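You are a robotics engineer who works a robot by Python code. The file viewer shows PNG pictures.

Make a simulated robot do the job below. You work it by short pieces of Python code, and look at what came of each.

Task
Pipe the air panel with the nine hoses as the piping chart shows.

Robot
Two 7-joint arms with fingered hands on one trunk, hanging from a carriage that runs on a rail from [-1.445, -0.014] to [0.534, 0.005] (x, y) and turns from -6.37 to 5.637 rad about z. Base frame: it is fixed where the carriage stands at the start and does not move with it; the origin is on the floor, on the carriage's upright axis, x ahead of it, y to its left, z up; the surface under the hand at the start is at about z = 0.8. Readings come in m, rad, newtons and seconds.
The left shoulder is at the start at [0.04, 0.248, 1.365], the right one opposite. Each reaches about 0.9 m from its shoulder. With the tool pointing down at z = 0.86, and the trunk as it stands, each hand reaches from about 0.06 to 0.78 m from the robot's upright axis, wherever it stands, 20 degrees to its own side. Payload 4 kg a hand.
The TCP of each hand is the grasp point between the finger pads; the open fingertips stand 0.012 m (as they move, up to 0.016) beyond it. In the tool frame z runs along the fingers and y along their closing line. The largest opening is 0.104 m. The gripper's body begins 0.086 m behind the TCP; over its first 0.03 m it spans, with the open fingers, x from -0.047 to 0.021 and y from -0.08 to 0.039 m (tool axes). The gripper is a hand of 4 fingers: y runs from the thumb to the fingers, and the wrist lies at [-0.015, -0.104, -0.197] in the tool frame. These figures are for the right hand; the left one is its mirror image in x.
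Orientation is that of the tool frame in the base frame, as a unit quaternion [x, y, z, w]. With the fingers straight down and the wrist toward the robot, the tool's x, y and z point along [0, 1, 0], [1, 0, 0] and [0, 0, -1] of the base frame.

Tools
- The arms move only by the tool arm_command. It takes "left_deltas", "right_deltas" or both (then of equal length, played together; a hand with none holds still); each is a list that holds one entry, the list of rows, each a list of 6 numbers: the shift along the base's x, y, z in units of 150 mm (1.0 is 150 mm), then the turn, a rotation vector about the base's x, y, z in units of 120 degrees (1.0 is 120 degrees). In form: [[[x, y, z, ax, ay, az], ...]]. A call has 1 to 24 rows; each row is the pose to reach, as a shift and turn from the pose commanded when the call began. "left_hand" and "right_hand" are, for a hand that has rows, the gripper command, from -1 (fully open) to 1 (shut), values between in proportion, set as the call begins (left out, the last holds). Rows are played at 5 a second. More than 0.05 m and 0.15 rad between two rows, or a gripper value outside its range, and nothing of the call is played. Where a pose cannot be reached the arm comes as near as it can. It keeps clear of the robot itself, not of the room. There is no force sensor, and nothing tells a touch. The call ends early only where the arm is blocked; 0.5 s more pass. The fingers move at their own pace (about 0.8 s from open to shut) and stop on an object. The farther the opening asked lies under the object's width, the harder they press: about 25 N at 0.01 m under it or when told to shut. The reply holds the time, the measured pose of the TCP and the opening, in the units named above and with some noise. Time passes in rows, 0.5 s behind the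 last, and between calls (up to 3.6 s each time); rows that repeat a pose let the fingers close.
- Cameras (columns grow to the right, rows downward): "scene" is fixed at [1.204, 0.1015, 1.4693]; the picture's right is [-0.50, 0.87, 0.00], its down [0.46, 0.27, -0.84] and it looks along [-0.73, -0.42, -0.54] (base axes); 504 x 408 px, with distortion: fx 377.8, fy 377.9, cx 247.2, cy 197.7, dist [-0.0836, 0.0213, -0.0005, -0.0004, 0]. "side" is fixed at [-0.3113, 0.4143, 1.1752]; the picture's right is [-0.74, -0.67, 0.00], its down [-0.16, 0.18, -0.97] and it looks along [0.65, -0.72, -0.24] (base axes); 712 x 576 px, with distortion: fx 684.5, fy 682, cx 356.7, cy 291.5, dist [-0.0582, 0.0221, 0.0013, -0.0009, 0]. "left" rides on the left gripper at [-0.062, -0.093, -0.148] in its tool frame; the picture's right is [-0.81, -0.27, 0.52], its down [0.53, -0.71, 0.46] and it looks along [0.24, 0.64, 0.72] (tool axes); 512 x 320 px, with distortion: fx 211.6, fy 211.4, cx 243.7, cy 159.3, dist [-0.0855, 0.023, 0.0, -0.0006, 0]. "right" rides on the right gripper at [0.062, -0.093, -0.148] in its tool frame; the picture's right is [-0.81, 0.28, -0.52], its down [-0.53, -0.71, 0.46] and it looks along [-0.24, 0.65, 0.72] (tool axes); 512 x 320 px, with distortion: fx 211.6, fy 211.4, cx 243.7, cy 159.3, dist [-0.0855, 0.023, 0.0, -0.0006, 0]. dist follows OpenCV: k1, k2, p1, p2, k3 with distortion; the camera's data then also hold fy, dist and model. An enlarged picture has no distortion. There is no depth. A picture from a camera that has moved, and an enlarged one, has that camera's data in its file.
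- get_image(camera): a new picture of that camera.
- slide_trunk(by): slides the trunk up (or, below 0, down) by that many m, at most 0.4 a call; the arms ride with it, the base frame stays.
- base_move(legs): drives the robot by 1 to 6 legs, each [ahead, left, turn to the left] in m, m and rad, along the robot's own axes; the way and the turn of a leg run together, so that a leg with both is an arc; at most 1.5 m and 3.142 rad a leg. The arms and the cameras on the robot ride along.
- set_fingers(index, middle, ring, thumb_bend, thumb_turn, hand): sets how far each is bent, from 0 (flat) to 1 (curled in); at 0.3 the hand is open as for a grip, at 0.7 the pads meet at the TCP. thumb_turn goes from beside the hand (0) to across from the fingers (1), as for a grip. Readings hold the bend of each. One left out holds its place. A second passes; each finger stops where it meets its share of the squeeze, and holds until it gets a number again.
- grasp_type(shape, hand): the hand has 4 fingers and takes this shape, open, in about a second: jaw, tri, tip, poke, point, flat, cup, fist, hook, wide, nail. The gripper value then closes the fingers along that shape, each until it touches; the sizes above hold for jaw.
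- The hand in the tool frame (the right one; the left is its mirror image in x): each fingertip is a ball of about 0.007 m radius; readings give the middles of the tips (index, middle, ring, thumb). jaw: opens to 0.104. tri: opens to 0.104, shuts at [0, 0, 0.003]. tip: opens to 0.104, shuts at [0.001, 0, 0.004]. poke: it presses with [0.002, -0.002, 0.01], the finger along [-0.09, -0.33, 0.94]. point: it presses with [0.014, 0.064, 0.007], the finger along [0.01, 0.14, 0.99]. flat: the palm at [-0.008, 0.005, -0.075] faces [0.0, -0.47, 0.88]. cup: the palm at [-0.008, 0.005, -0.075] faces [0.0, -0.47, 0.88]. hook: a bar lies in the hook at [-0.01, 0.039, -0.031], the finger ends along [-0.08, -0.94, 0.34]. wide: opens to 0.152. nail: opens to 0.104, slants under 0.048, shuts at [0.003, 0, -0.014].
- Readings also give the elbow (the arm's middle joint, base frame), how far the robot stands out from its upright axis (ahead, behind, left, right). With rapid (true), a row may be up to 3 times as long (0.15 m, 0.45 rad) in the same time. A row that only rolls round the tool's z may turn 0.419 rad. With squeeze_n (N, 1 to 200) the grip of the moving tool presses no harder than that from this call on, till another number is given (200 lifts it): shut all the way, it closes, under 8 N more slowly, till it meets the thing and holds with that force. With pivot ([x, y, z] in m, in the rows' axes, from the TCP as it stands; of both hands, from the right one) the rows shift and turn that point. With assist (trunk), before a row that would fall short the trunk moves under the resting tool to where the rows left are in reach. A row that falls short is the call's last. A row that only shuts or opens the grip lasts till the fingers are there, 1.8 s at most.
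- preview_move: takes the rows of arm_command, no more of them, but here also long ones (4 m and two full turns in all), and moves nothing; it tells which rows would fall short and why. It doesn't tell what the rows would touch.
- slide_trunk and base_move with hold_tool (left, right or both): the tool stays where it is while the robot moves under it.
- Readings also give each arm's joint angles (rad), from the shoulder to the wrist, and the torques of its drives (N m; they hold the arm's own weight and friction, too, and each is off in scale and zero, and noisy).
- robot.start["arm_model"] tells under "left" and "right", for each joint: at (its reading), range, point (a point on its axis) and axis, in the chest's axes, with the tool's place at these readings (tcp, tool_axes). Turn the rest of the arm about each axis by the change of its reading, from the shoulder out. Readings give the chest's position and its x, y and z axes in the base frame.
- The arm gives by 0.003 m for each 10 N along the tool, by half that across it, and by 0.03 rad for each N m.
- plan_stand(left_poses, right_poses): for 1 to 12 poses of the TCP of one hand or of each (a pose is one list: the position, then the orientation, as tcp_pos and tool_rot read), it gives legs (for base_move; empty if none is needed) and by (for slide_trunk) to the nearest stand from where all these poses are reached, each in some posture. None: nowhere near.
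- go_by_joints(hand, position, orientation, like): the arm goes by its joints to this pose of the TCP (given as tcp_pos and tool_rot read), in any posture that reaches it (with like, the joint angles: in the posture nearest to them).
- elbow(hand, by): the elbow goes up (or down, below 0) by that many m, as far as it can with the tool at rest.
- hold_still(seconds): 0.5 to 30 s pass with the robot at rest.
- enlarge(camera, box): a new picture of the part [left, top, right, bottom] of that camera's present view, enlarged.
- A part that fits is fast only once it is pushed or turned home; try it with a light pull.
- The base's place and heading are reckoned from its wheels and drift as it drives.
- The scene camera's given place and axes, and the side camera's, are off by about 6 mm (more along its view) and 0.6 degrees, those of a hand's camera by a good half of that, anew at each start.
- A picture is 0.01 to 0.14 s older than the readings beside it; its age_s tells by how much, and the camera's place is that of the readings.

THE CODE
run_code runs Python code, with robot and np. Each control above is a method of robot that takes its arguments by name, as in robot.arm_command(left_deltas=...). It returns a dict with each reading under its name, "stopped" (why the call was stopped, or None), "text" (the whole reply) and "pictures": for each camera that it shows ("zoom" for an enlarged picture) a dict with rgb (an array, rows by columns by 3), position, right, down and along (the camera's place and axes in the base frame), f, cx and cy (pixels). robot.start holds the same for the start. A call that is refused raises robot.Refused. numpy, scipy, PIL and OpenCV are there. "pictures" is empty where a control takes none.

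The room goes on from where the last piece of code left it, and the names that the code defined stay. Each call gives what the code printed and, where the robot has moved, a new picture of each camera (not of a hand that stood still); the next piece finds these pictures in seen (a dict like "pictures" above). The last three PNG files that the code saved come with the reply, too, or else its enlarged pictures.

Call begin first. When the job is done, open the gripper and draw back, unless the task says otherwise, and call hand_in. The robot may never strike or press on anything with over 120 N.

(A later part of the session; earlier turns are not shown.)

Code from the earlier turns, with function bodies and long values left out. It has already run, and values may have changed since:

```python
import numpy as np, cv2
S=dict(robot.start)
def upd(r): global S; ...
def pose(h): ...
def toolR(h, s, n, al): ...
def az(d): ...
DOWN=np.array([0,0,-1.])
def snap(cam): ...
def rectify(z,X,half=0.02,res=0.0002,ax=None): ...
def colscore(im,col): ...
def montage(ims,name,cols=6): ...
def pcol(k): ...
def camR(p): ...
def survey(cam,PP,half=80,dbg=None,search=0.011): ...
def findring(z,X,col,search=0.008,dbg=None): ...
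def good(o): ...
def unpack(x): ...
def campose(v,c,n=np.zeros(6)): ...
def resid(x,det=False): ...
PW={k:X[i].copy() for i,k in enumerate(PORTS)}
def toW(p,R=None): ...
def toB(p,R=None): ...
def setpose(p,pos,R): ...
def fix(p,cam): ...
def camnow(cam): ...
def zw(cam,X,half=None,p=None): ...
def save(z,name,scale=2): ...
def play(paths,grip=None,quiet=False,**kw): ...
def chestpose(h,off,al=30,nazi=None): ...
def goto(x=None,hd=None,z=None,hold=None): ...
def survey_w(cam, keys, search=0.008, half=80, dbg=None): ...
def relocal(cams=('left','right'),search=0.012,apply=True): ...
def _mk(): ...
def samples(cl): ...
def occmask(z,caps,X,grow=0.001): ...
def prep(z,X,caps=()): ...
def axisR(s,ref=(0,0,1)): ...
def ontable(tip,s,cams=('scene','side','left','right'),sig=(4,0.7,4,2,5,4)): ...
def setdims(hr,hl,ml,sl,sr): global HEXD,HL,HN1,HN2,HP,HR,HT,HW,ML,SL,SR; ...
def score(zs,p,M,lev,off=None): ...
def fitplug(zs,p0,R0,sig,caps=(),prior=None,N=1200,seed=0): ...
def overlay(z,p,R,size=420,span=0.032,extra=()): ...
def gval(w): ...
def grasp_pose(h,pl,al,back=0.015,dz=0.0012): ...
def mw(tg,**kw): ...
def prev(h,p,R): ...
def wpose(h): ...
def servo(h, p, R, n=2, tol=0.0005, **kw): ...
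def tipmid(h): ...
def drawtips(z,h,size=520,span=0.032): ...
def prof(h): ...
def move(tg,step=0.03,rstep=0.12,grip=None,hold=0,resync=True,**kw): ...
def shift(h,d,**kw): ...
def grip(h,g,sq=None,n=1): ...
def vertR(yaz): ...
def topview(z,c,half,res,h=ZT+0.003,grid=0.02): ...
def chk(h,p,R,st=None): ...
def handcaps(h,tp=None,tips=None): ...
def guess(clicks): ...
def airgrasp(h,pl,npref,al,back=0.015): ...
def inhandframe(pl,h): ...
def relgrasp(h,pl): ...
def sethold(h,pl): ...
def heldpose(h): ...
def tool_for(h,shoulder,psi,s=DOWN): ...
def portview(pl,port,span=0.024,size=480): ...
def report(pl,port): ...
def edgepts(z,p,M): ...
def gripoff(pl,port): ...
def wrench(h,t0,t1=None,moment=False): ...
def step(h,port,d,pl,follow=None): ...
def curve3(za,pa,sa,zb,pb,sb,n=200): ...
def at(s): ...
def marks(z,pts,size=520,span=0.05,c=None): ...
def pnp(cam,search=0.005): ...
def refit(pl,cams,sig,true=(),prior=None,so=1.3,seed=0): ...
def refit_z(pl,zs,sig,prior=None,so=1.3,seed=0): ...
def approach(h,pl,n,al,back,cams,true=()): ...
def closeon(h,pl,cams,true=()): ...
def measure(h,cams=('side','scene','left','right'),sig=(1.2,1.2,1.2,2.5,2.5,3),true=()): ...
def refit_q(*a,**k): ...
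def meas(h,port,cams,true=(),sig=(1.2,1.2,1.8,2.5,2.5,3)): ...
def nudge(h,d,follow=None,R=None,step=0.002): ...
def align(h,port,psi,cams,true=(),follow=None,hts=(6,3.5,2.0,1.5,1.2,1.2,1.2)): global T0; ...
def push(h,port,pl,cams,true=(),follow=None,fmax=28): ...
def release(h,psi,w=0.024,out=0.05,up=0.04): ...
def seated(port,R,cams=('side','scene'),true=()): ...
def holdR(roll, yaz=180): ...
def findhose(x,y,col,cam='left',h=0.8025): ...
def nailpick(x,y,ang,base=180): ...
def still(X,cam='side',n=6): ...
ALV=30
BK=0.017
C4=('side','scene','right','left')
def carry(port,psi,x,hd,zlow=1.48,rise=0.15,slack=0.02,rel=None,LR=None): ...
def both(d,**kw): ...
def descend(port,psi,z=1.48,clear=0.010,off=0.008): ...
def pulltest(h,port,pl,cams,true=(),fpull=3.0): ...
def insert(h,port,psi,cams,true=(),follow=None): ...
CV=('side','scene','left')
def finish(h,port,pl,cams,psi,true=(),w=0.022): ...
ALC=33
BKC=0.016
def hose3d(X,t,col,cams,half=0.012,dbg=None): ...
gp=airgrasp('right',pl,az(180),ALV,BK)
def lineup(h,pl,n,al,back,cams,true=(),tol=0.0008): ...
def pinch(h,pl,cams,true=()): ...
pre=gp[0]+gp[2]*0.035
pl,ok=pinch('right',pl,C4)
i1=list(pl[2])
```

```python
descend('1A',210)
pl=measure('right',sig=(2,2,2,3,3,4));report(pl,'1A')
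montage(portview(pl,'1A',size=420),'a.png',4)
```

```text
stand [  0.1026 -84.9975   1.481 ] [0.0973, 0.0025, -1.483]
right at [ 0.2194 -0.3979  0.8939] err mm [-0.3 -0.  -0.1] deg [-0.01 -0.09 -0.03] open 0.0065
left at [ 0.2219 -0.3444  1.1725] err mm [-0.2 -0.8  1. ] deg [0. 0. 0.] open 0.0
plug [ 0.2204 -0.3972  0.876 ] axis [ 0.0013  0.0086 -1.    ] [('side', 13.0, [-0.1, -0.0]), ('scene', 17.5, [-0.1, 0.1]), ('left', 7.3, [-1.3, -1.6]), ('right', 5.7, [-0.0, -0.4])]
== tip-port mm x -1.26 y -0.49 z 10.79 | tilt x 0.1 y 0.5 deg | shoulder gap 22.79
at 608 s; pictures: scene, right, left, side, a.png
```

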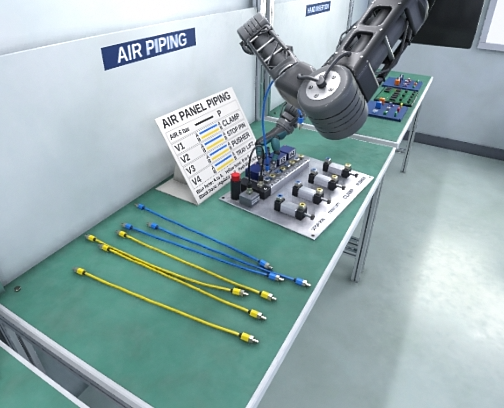

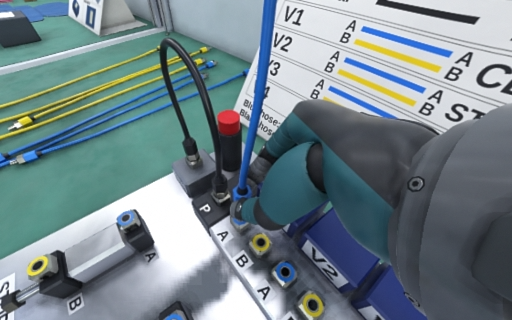

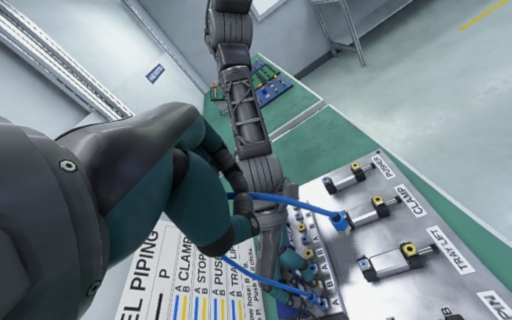

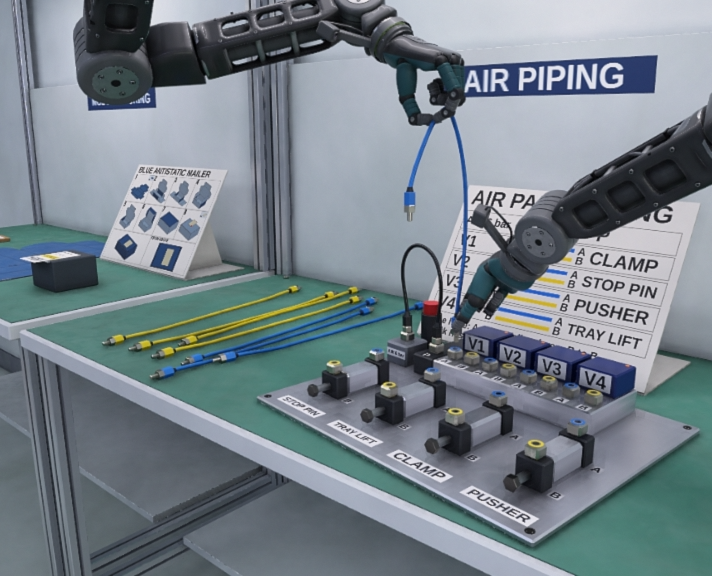

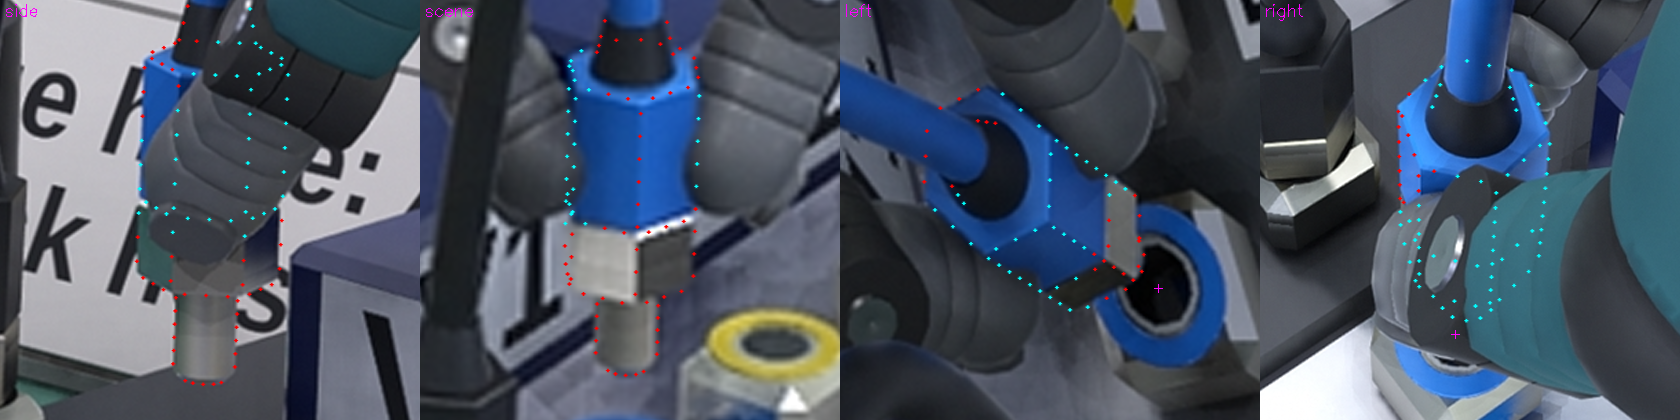

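```python
pl,st,ims=insert('right','1A',210,CV,(),'left');print(st)
montage(ims,'a.png',3)
```

```text
tip  1.03  0.39   5.59 tilt -0.2 -0.4  [('side', 17.2, [-0.1, 0.0]), ('scene', 18.2, [-0.1, -0.0]), ('left', 9.8, [1.3, -2.6])]
   tip  0.03 -0.00   4.04 tilt  0.3  0.4  [('side', 13.3, [-0.1, 0.1]), ('scene', 17.0, [-0.0, -0.1]), ('left', 9.6, [-0.7, -1.0])]
   tip -0.16 -0.38   2.38 tilt  0.5  0.4  [('side', 12.9, [-0.0, 0.0]), ('scene', 17.2, [-0.0, -0.0]), ('left', 10.5, [-0.0, -0.7])]
cmd [ 0.1  0.3 -4. ] moved [-0.6  0.5 -3.6] F [-0.9  0.4  0.9]   tip -0.17  0.32  -0.73 tilt -0.6  1.4  [('side', 10.1, [0.1, 0.1]), ('scene', 16.9, [-0.1, 0.0]), ('left', 10.8, [1.1, -0.1])]
cmd [ 0.1 -0.3 -2.5] moved [-0.2  0.5 -1.2] F [-0.  -0.2  3. ]   tip -0.32  0.15  -2.35 tilt  0.3  0.8  [('side', 9.4, [-0.1, 0.1]), ('scene', 15.1, [-0.1, -0.1]), ('left', 7.7, [0.4, -2.3])]
cmd [ 0.3 -0.1 -2.5] moved [-0.4 -1.  -2.5] F [-3.2  0.7  6.7]   tip -0.26  0.57  -4.68 tilt -0.6  1.8  [('side', 7.5, [-0.1, 0.0]), ('scene', 15.6, [-0.1, 0.0]), ('left', 8.6, [0.0, -2.1])]
cmd [-0.   0.2 -3. ] moved [ 1.2  0.9 -2.2] F [-2.4  0.9  8.7]   tip -0.25 -0.22  -6.50 tilt -1.8  0.2  [('side', 8.8, [-0.0, 0.0]), ('scene', 16.7, [-0.0, -0.0]), ('left', 9.6, [0.3, -2.8])]
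cmd [-0.5  0.3 -3. ] moved [ 0.2 -0.3 -0.8] F [-0.9 -0.4 10.4]   tip -0.32 -0.01  -7.44 tilt -2.4  0.9  [('side', 9.7, [-0.0, 0.1]), ('scene', 16.6, [-0.0, -0.0]), ('left', 9.5, [0.2, -2.8])]
cmd [-0.6  0.3 -3. ] moved [-0.1 -0.2 -2.4] F [-2.3  0.  14.7]   tip  0.13 -0.38  -8.30 tilt -2.0  0.0  [('side', 10.0, [-0.0, 0.0]), ('scene', 16.8, [-0.0, -0.0]), ('left', 10.1, [0.3, -3.1])]
cmd [-0.9  0.3 -3. ] moved [-0.4  0.1 -3.6] F [-1.4 -0.2 12.8]   tip -0.31  0.11 -12.40 tilt -0.8  0.4  [('side', 10.2, [-0.0, 0.0]), ('scene', 17.3, [-0.1, -0.0]), ('left', 8.5, [0.0, -2.7])]
home
seat F [-1.7  0.1 15.6]   tip -0.14  0.18 -12.58 tilt -0.6  0.5  [('side', 10.5, [-0.1, -0.0]), ('scene', 17.3, [-0.1, 0.0]), ('left', 8.6, [-0.1, -2.7])]
up 6.0 F [ 1.3 -2.2  5.3]; up 3.5 F [ 2.3 -1.9  0.4]; up 1.5 F [ 0.8 -1.  -0.2]; up 1.5 F [ 1.  -1.2 -2.8];    tip -0.95  1.02 -11.26 tilt  0.4  0.6  [('side', 9.7, [-0.0, 0.1]), ('scene', 15.1, [-0.0, -0.0]), ('left', 7.2, [-0.4, -1.5])]
up 1.5 F [ 1.5 -0.3 -5.8]; 
   tip -0.98  1.20 -11.15 tilt  1.4  1.0  [('side', 12.0, [-0.1, 0.1]), ('scene', 14.1, [-0.0, -0.0]), ('left', 7.5, [-0.3, -1.4])]
   tip -0.01  0.08 -12.27 tilt  1.3 -0.3  [('side', 11.8, [-0.0, -0.1]), ('scene', 16.3, [-0.0, 0.1]), ('left', 10.0, [0.2, -2.4])]
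reseat F [ 0.7  0.2 -1.2] HELD
held
at 627 s; pictures: scene, right, left, side, a.png
```

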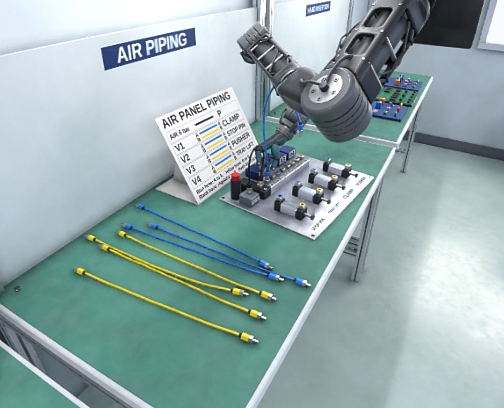

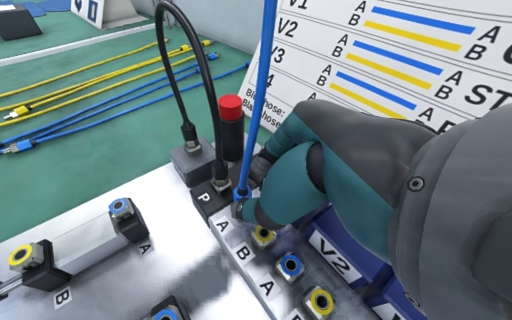

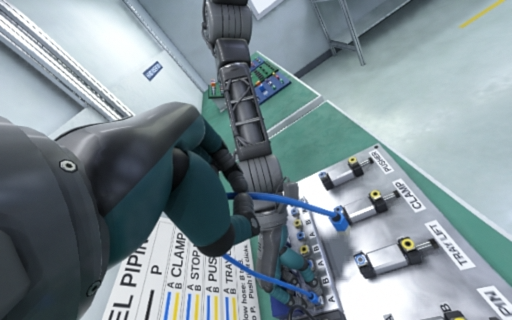

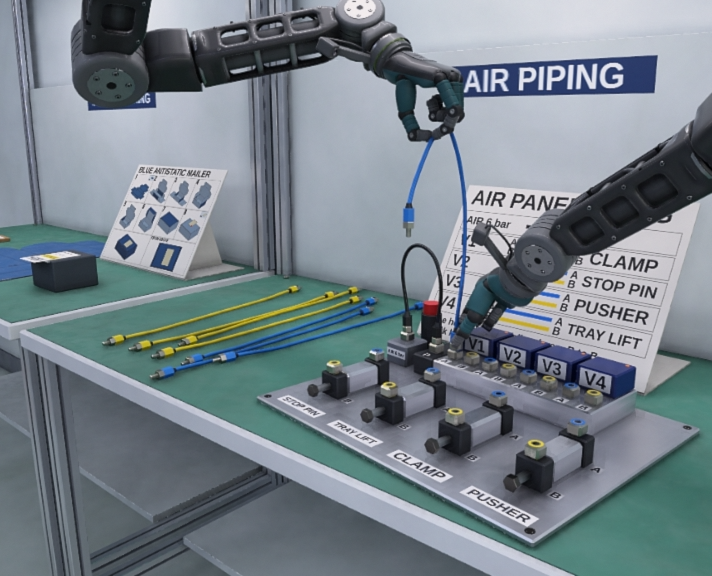

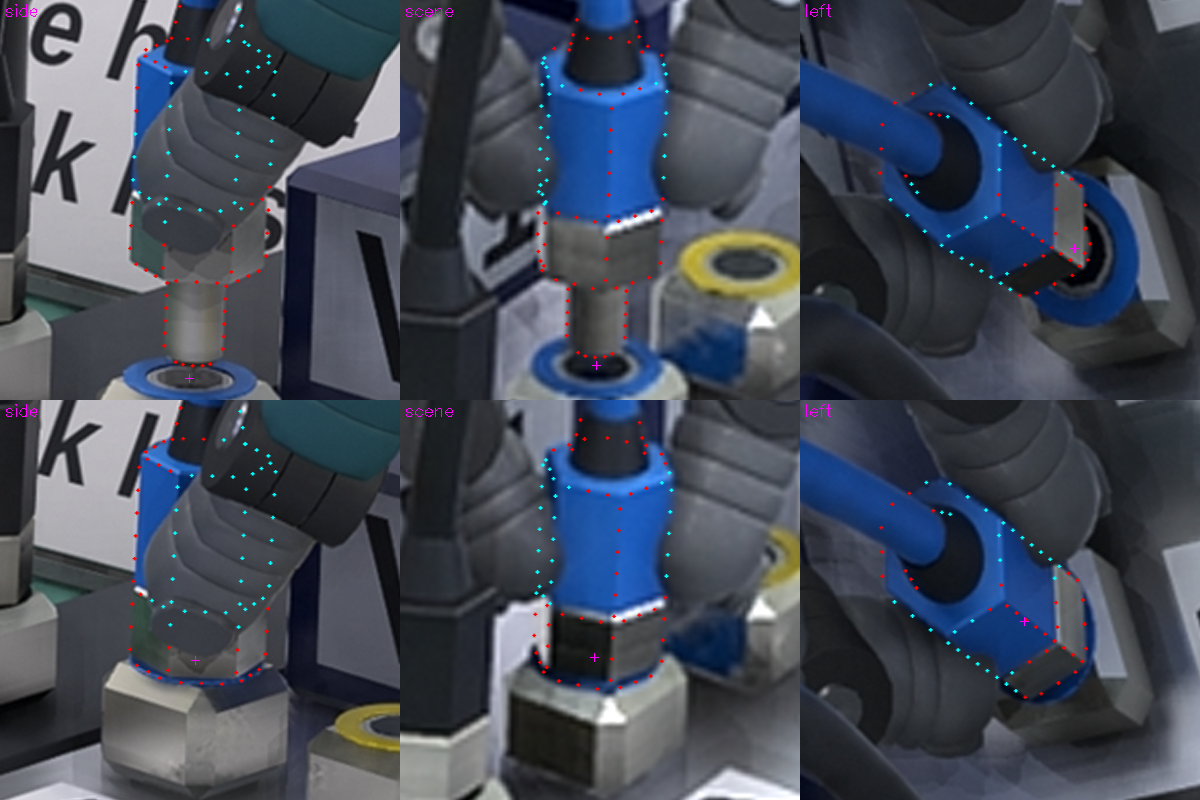

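```python
pl=finish('right','1A',pl,CV,210)
shift('right',az(195)*0.04+[0,0,0.03],step=0.012,quiet=True)
shift('right',az(180)*0.10+[0,0,0.10],step=0.025,quiet=True)
q=seated('1A',pl[1],('side','scene','right'))
mw({'left':(np.array([0.175,-0.305,1.13]),holdR(15,205))},step=0.008,rstep=0.04)
mw({'right':(np.array([0.03,-0.25,1.08]),toolR('right',DOWN,az(175),33))},step=0.025,rstep=0.1)
upd(robot.hold_still(seconds=6))
```

```text
final F [-5.   1.6 10.1]   tip -0.40  0.26 -12.14 tilt -2.1  1.0  [('side', 10.4, [-0.0, -0.1]), ('scene', 17.4, [-0.1, 0.1]), ('left', 8.2, [0.2, -2.3])]
right open 0.0231 [[0.0, 0.0181, 0.0038], [-0.0003, -0.0181, 0.0029]] dev [ 0.9  0.4 -0.6]
1A gap -0.09 plug [ 0.2215 -0.3964  0.8532] axis [ 0.0077  0.0293 -0.9995] [('side', 26.2, [0.1, -0.0]), ('scene', 30.3, [0.0, 0.1]), ('right', 24.3, [-0.8, -0.2])]
left at [ 0.1731 -0.306   1.1301] err mm [-2.6 -0.7  0.5] deg [-0.14 -0.05  0.14] open 0.0
!! SHORT/STOPPED None [('right hand out of reach, approached as far as the arm can', 'row 8 (row 8: joint 4 at its end (1 is at the shoulder); short by 0.012 m and 0.035 rad)')]
right missing [-1.  11.9  3.4] [0.236, 1.152, -1.44, 2.51, -0.445, -1.0, 2.098]
right at [ 0.0317 -0.2622  1.0762] err mm [0. 0. 0.] deg [0. 0. 0.] open 0.0231
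at 646 s; pictures: scene, right, left, side, 1263_zoom.png, 1264_zoom.png, 1266_zoom.png
```

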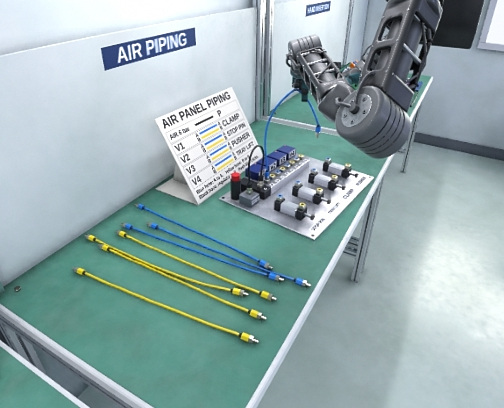

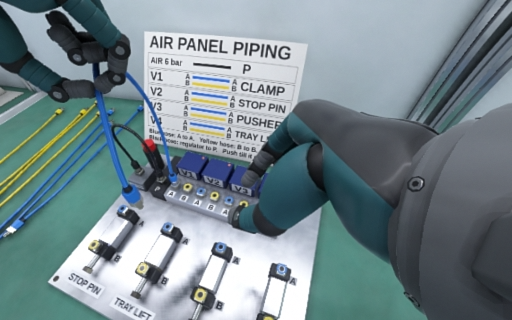

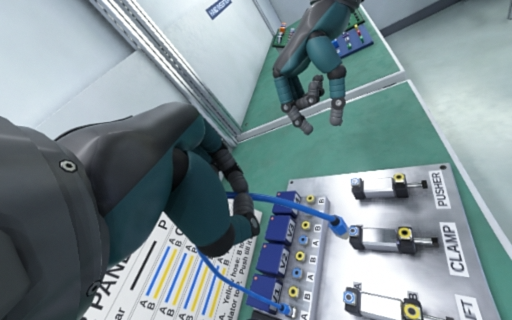

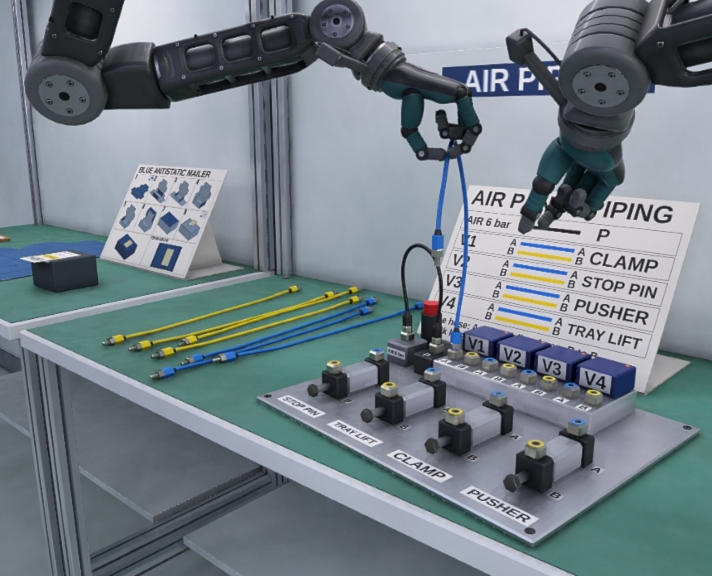

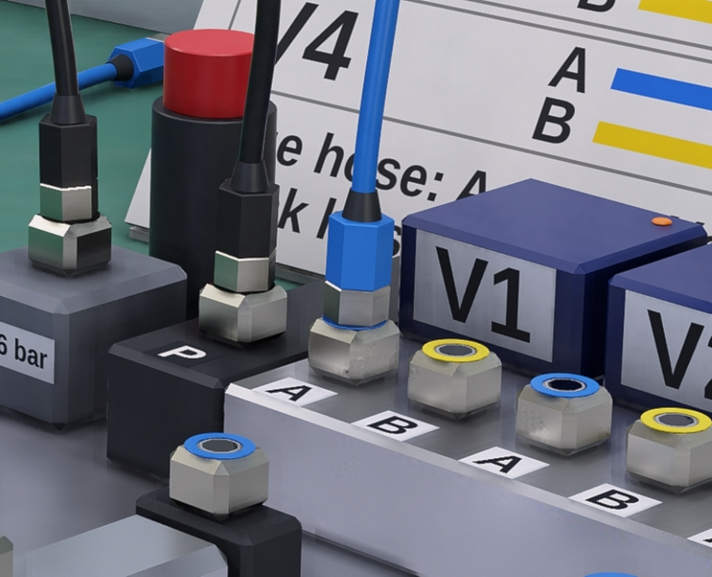

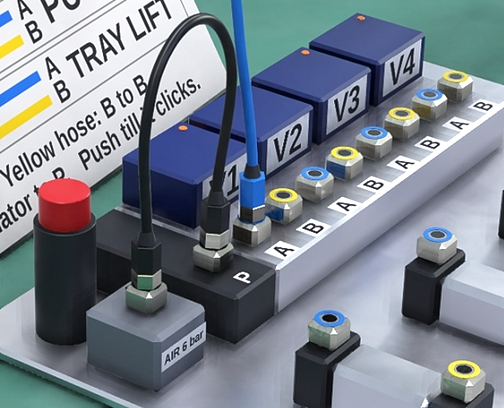

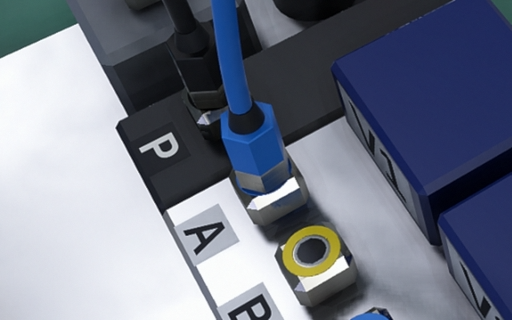

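```python
g=guess({'side':((438,233),(438,259)),'scene':((318,124),(318,138)),'right':((125,187),(140,208))})
still(g[0])
pl=refit(g,C4,(3,3,3,5,5,25))
montage(pl[2],'a.png',4)
gp=airgrasp('right',pl,az(175),ALC,BKC);print(gp[0],np.degrees(np.arctan2(gp[2][1],gp[2][0])),ALC,BKC)
chk('right',gp[0],gp[1]);chk('right',gp[0]+gp[2]*0.035,gp[1])
```

```text
guess [ 0.1583 -0.2559  1.0127] [-0.0327  0.0675 -0.9972] 0.03879870133044154 [0.0026 0.0028 0.0004 0.0047 0.0041 0.0016]
motion px 0
plug [ 0.1597 -0.2575  1.0206] axis [-0.0068  0.0067 -1.    ] [('side', 30.7, [-0.2, -0.1]), ('scene', 29.0, [-0.1, -0.0]), ('right', 23.7, [1.6, -0.8]), ('left', 22.6, [0.4, -0.9])]
[ 0.158  -0.2576  1.0394] -179.99049899667781 33 0.016
right [-0.2   0.54 -1.04  2.25 -0.43 -1.    1.54] err 0.0 margin 0.27 elbow [-0.29 -0.03  1.19]
right [-0.22  0.67 -1.01  2.3  -0.4  -0.96  1.59] err 0.0 margin 0.21 elbow [-0.33 -0.03  1.21]
at 648 s; pictures: scene, side, a.png
```

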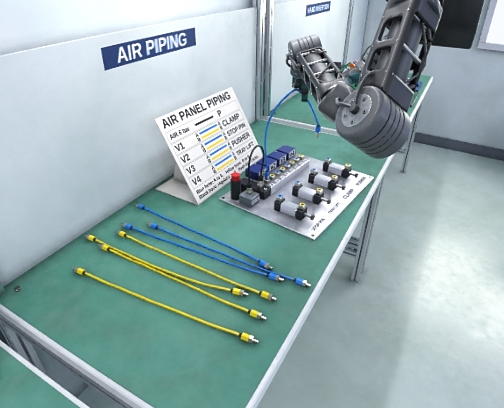

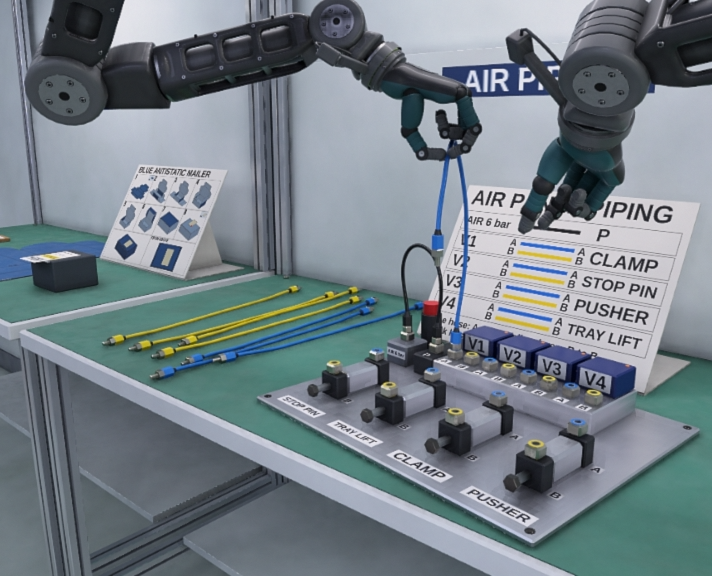

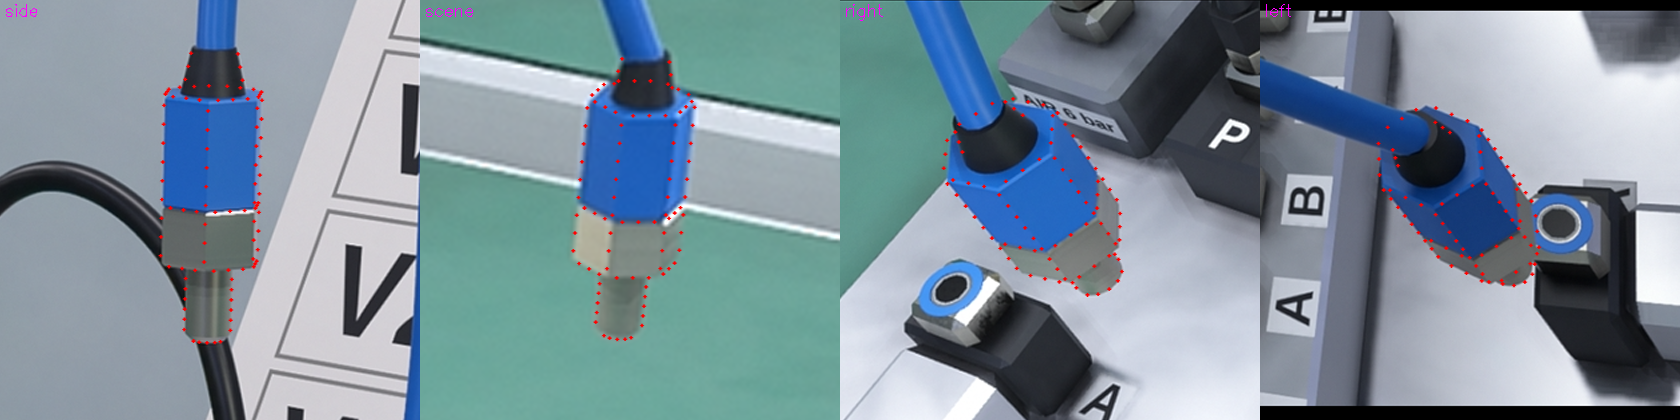

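```python
def cappts(h,tp=None):
    p,R=tp if tp is not None else wpose(h);m=np.array([-1,1,1]) if h=='left' else np.ones(3)
    C=handcaps(h,(p,R))+[(p+R.apply(np.array([0.062,-0.093,-0.148])*m),p+R.apply(np.array([0.066,-0.103,-0.16])*m),0.018),(p+R.apply(np.array([0.066,-0.103,-0.16])*m),p+R.apply(np.array([0.0,-0.07,-0.15])*m),0.01)]
    P=np.array([a+(b-a)*t for a,b,r in C for t in np.linspace(0,1,7)]);r=np.repeat([c[2] for c in C],7);return P,r
def gap2(L=None,Rr=None):
    A,ra=cappts('left',L);B,rb=cappts('right',Rr);return (np.linalg.norm(A[:,None]-B[None],axis=2)-ra[:,None]-rb[None]).min()
print('gap',gap2(None,gp[:2]))
pre=gp[0]+gp[2]*0.035
mw({'right':(pre,gp[1])},step=0.02,hold=1,grip={'right':gval(0.024)})
pl=refit(pl,C4,(1.5,1.5,1.5,2,2,6))
pl,ok=lineup('right',pl,gp[2],ALC,BKC,C4);print(ok)
montage(pl[2],'a.png',4)
```

```text
gap 0.03947760269889777
right at [ 0.124  -0.2575  1.0379] err mm [ 0.3  0.4 -1.3] deg [-0.05 -0.02  0.09] open 0.0244
plug [ 0.1591 -0.2578  1.0209] axis [-0.0126 -0.012  -0.9998] [('side', 32.1, [-0.1, -0.0]), ('scene', 28.7, [-0.0, -0.0]), ('right', 19.8, [0.6, 1.4]), ('left', 22.1, [0.2, -0.9])]
plug [ 0.1598 -0.2575  1.0208] axis [-0.0055 -0.0065 -1.    ] [('side', 9.3, [-0.1, 0.0]), ('scene', 29.0, [-0.0, -0.1]), ('right', 19.7, [-0.2, -0.6]), ('left', 23.9, [0.1, -1.0])]
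 [('side', 21.7, [-0.1, 0.0]), ('scene', 29.1, [-0.0, -0.0]), ('right', 12.5, [-0.7, 0.4]), ('left', 22.1, [0.4, -1.2])]
pinch centre rel. shoulder: back 14.0 n -0.3 y -1.2 | alpha 32.4 skew -0.1 roll -1.0
 [('side', 20.5, [-0.1, 0.0]), ('scene', 29.2, [-0.0, -0.1]), ('right', 8.0, [1.5, 0.5]), ('left', 18.8, [0.5, -0.7])]
pinch centre rel. shoulder: back 18.2 n -2.5 y 1.4 | alpha 32.3 skew -1.1 roll -1.1
 [('side', 19.1, [-0.1, -0.0]), ('scene', 29.6, [0.0, -0.0]), ('right', 14.4, [-0.5, 1.6]), ('left', 20.7, [0.7, -0.7])]
pinch centre rel. shoulder: back 16.9 n 1.7 y 0.4 | alpha 32.4 skew -0.7 roll -1.1
 [('side', 20.2, [-0.1, 0.0]), ('scene', 29.8, [-0.0, -0.0]), ('right', 12.4, [0.4, -0.3]), ('left', 22.5, [0.5, -0.8])]
pinch centre rel. shoulder: back 13.8 n -0.5 y -0.7 | alpha 32.6 skew -0.8 roll -1.0
 [('side', 21.1, [-0.0, 0.0]), ('scene', 29.6, [-0.0, -0.0]), ('right', 11.2, [0.1, -0.1]), ('left', 21.1, [0.4, -0.9])]
pinch centre rel. shoulder: back 16.7 n -1.0 y 0.3 | alpha 32.6 skew -0.7 roll -1.0
False
at 657 s; pictures: scene, right, side, a.png
```

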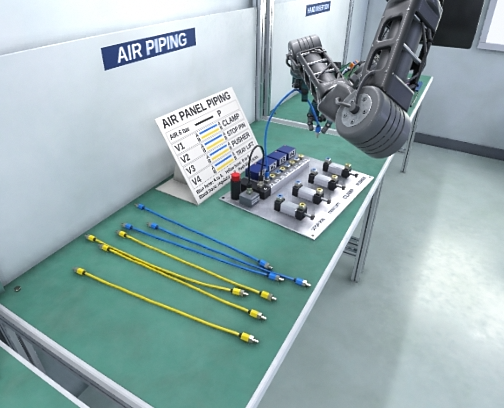

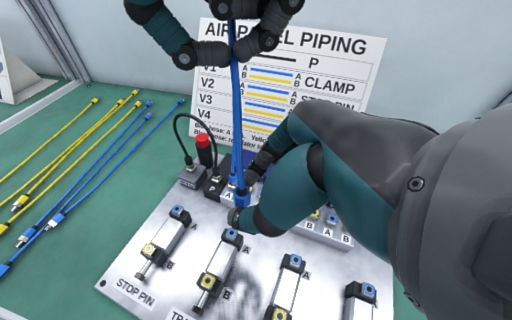

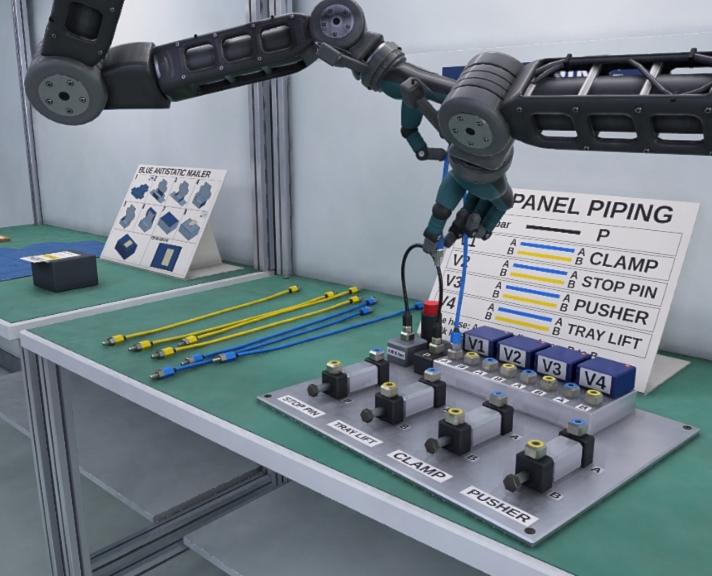

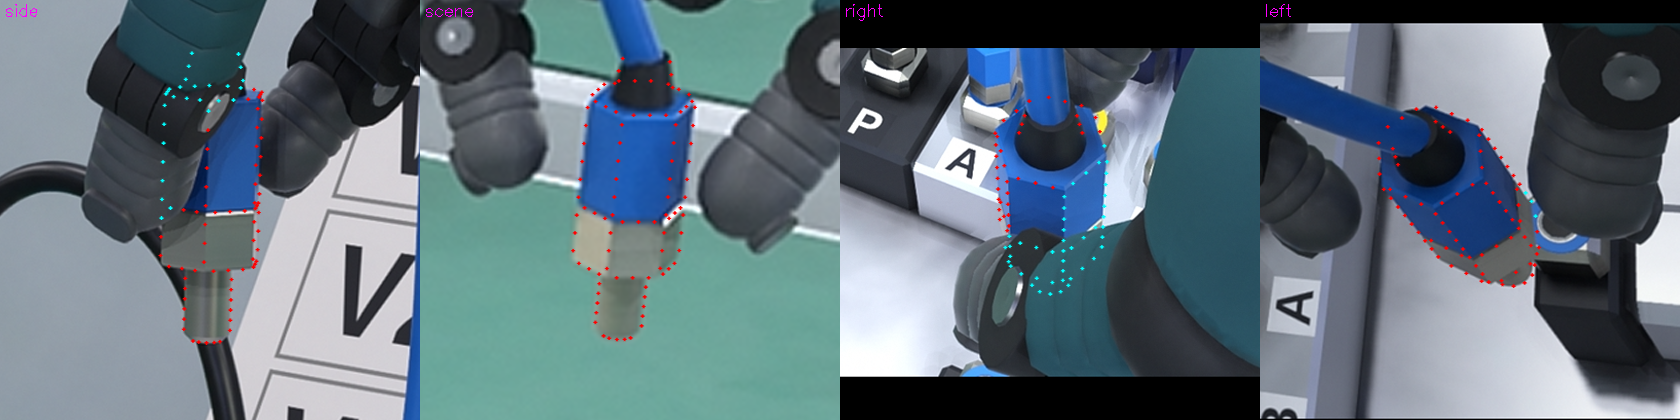

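```python
def fine(h,pl,back,cams,true=(),nt=0.0005,tol=0.0008,N=6):
    for i in range(N):
        d,n=relgrasp(h,pl);s=pl[1].as_matrix()[:,2];e=-(d+s*back)+n*nt;y=np.cross(s,n)
        if abs(e@n)<tol and abs(e@y)<0.002 and abs(e@s)<0.0022: return pl,True
        c=n*(e@n)*0.55+(y*(e@y)*0.5 if abs(e@y)>0.001 else 0)+(s*(e@s)*0.5 if abs(e@s)>0.001 else 0)
        p0=pose(h)[0];shift(h,c,hold=1,quiet=True);print('cmd',np.round(c*1e3,1),'moved',np.round((pose(h)[0]-p0)*1e3,1))
        pl,txt=refit_q(pl,cams,(1,1,1,2,2,3),true)
    return pl,False
def lineup(h,pl,n,al,back,cams,true=()):
    gp=airgrasp(h,inhandframe(pl,h),n,al,back)
    mw({h:(gp[0]+gp[2]*0.012,gp[1])},hold=1,step=0.01,quiet=True)
    pl,txt=refit_q(pl,cams,(1.2,1.2,1.2,2,2,4),true);print(txt);gp=airgrasp(h,inhandframe(pl,h),gp[2],al,back)
    mw({h:(gp[0]+gp[2]*0.0007,gp[1])},hold=1,step=0.005,quiet=True)
    pl,txt=refit_q(pl,cams,(1,1,1,2,2,3),true);print(txt)
    return fine(h,pl,back,cams,true)
pl,ok=fine('right',pl,BKC,C4)
if ok:
    pl,ok=pinch('right',pl,C4);print(ok)
montage(pl[2],'a.png',4)
```

```text
pinch centre rel. shoulder: back 17.0 n 1.8 y 1.6 | alpha 32.6 skew -0.7 roll -1.0
cmd [0.7 0.7 0. ] moved [ 2.   1.9 -1.1]
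pinch centre rel. shoulder: back 16.0 n 0.0 y -0.1 | alpha 32.6 skew -0.3 roll -1.0
right open 0.0083 [[0.0012, 0.011, 0.0034], [0.0001, -0.0127, 0.0029]] dev [-0.2  0.   0. ]
right open 0.0083 [[0.0012, 0.011, 0.0034], [0.0001, -0.0127, 0.0029]] dev [ 0.   0.  -0.1]
right open 0.0065 [[0.001, 0.01, 0.0042], [0.0014, -0.0122, 0.0031]] dev [0. 0. 0.]
plug [ 0.16   -0.2585  1.0203] axis [-0.0165  0.0273 -0.9995] [('side', 16.0, [-0.0, 0.1]), ('scene', 17.7, [-0.1, -0.0]), ('right', 3.8, [0.1, 0.7]), ('left', 12.8, [0.3, -1.0])]
pinch centre rel. shoulder: back 17.3 n -0.7 y -1.1 | alpha 33.5 skew -2.0 roll 2.1
True
at 662 s; pictures: scene, right, side, a.png
```

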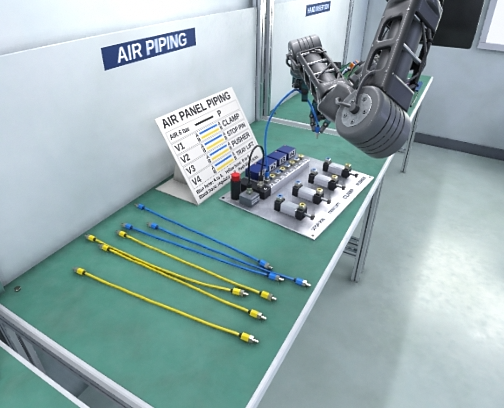

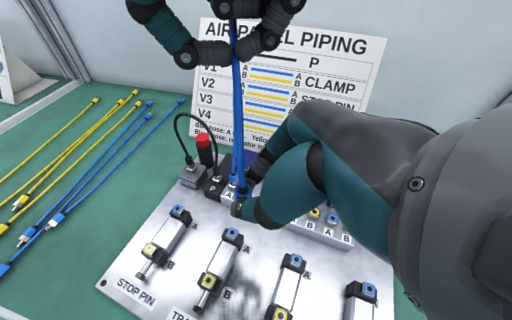

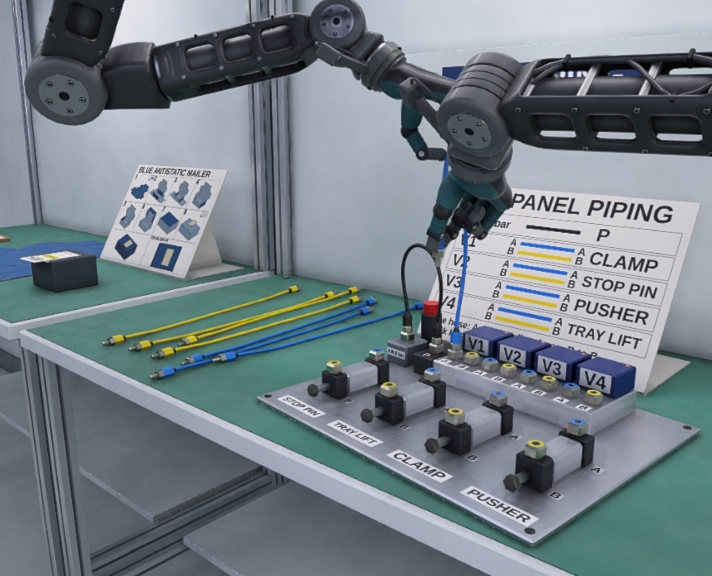

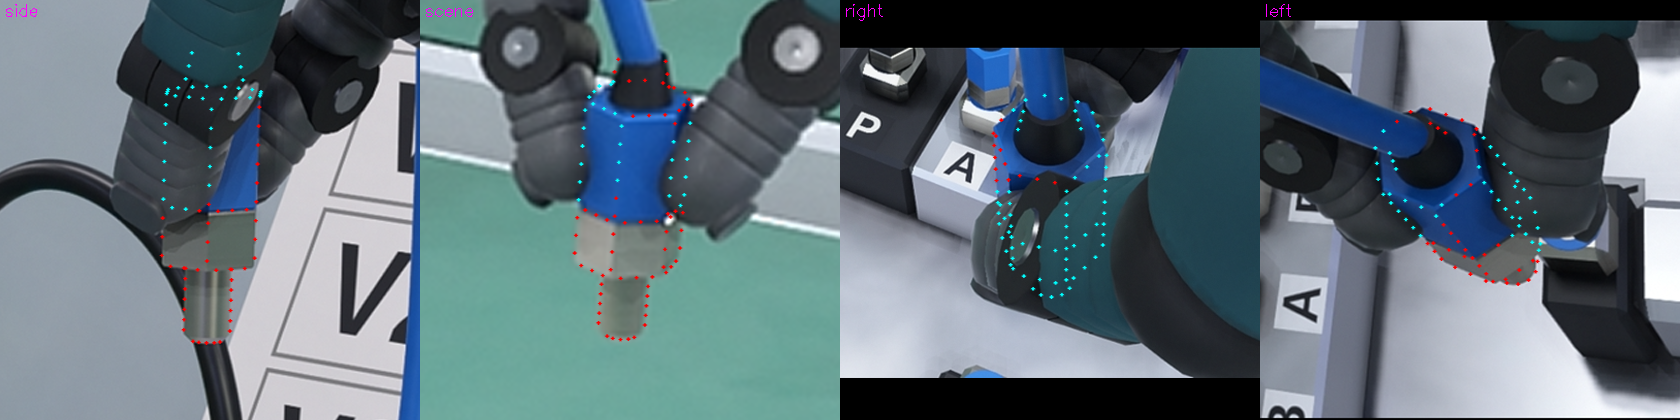

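```python
grip('left',gval(0.05),6,n=5)
upd(robot.grasp_type(shape='tip',hand='left'));upd(robot.hold_still(seconds=1.0));print(S['left_opening'],S['left_fingertips'])
c=wpose('left')[0]
montage([marks(zw(k,c,half=hf),[c],span=0.09,size=480) for k,hf in(('side',110),('scene',60),('right',200),('left',200))],'a.png',4)
```

```text
left open 0.0497 [[-0.0007, 0.0325, -0.0129], [-0.0011, -0.0333, -0.0128]] dev [0. 0. 0.]
0.0989 [[0.0004, 0.0593, 0.0018], [0.0083, -0.0042, -0.0475], [0.0251, -0.007, -0.0561], [-0.0003, -0.0592, 0.0021]]
at 665 s; pictures: scene, left, side, a.png
```

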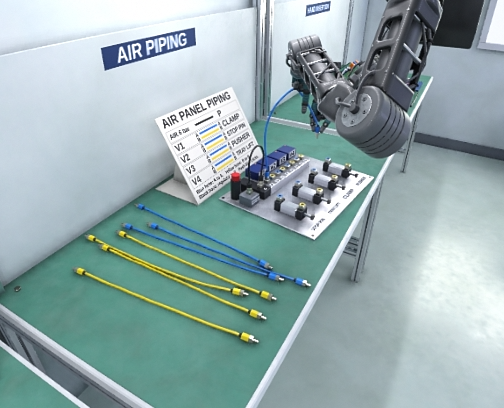

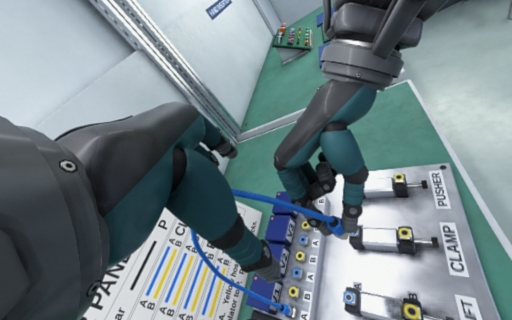

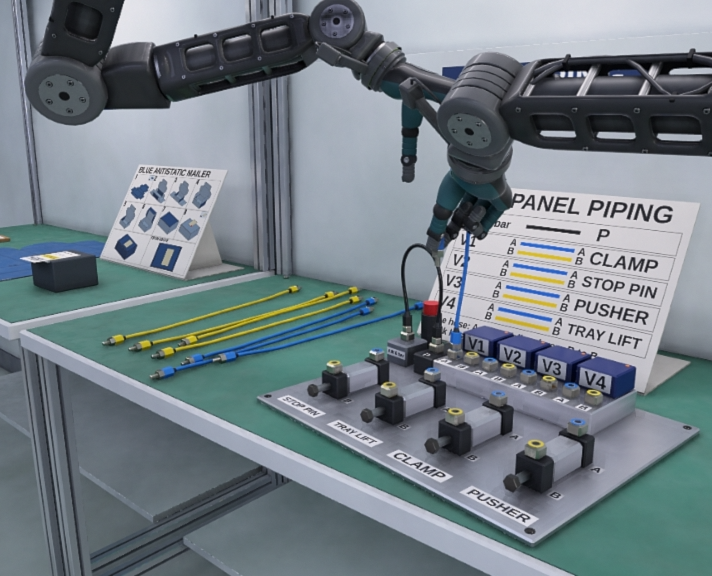

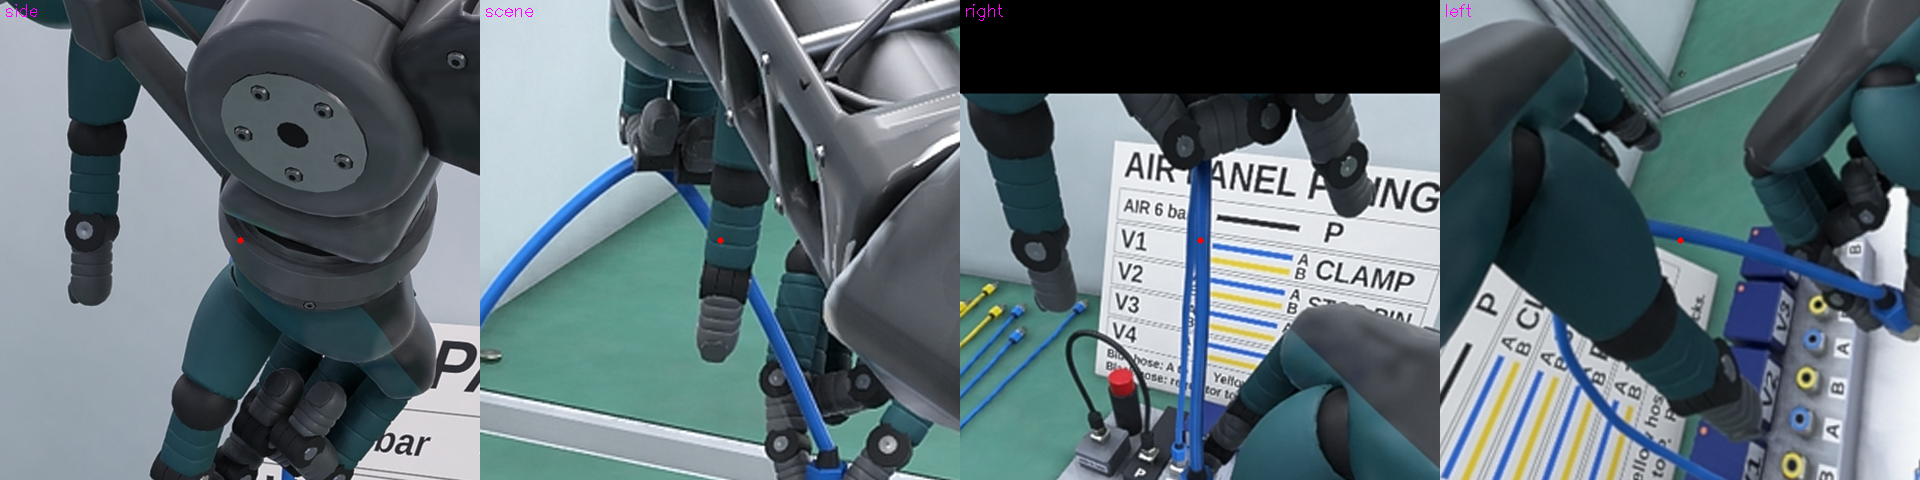

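```python
shift('right',[-0.01,0,-0.06],step=0.008,hold=1)
for psi in(165,175):
    t=tool_for('right',PW['CA'],psi);chk('right',*t)
    t=tool_for('right',PW['CA']+[0,0,0.06],psi);chk('right',*t)
```

```text
right at [ 0.1479 -0.2588  0.9796] err mm [-0.5 -0.6  0.2] deg [-0.14 -0.    0.08] open 0.006
right [-0.47  0.38 -0.69  1.76 -0.86 -0.49  1.88] err 0.0 margin 0.68 elbow [-0.26  0.05  1.19]
right [-0.42  0.55 -0.82  1.98 -0.73 -0.7   1.87] err 0.0 margin 0.53 elbow [-0.3   0.02  1.21]
right [-0.4   0.48 -0.74  1.77 -0.64 -0.4   1.69] err 0.0 margin 0.75 elbow [-0.28  0.02  1.2 ]
right [-0.34  0.64 -0.84  1.99 -0.56 -0.59  1.72] err 0.0 margin 0.52 elbow [-0.32 -0.    1.22]
at 667 s; pictures: scene, right, side
```

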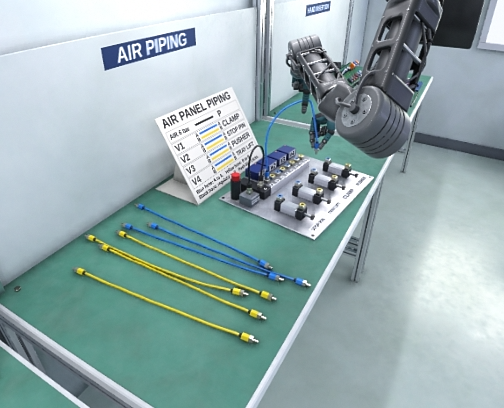

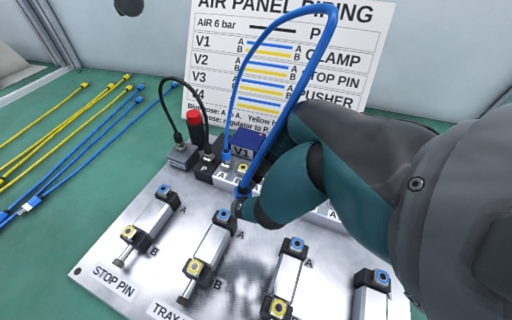

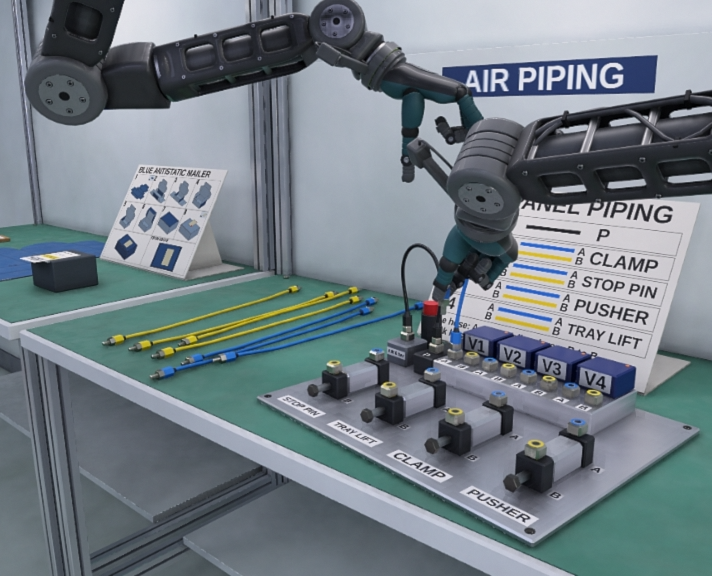

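```python
shift('left',[0.01,0,0.03],step=0.01,quiet=True)
mw({'right':tool_for('right',PW['CA']+[0,0,0.06],165)},step=0.012,rstep=0.05,quiet=True)
grip('left',gval(0.03),200,n=3)
mw({'right':tool_for('right',PW['CA']+[0,0,0.022],165)},step=0.008,hold=1)
pl=measure('right',sig=(2,2,2,3,3,4));report(pl,'CA')
montage(portview(pl,'CA',size=420),'a.png',4)
```

```text
left open 0.0307 [[0.0, 0.0215, 0.0036], [0.0001, -0.0227, 0.0021]] dev [ 0.1 -0.1  0.1]
right at [ 0.0796 -0.282   0.8966] err mm [-0.1  0.4  0.2] deg [-0.2  -0.2  -0.33] open 0.0058
plug [ 0.0827 -0.2831  0.8785] axis [ 0.0048  0.0087 -1.    ] [('side', 14.1, [-0.1, 0.1]), ('scene', 19.7, [-0.0, -0.1]), ('left', 12.8, [1.3, -2.2]), ('right', 5.9, [-0.4, -0.4])]
== tip-port mm x 1.49 y 0.70 z 11.08 | tilt x 0.3 y 0.5 deg | shoulder gap 23.08
at 675 s; pictures: scene, right, left, side, a.png
```

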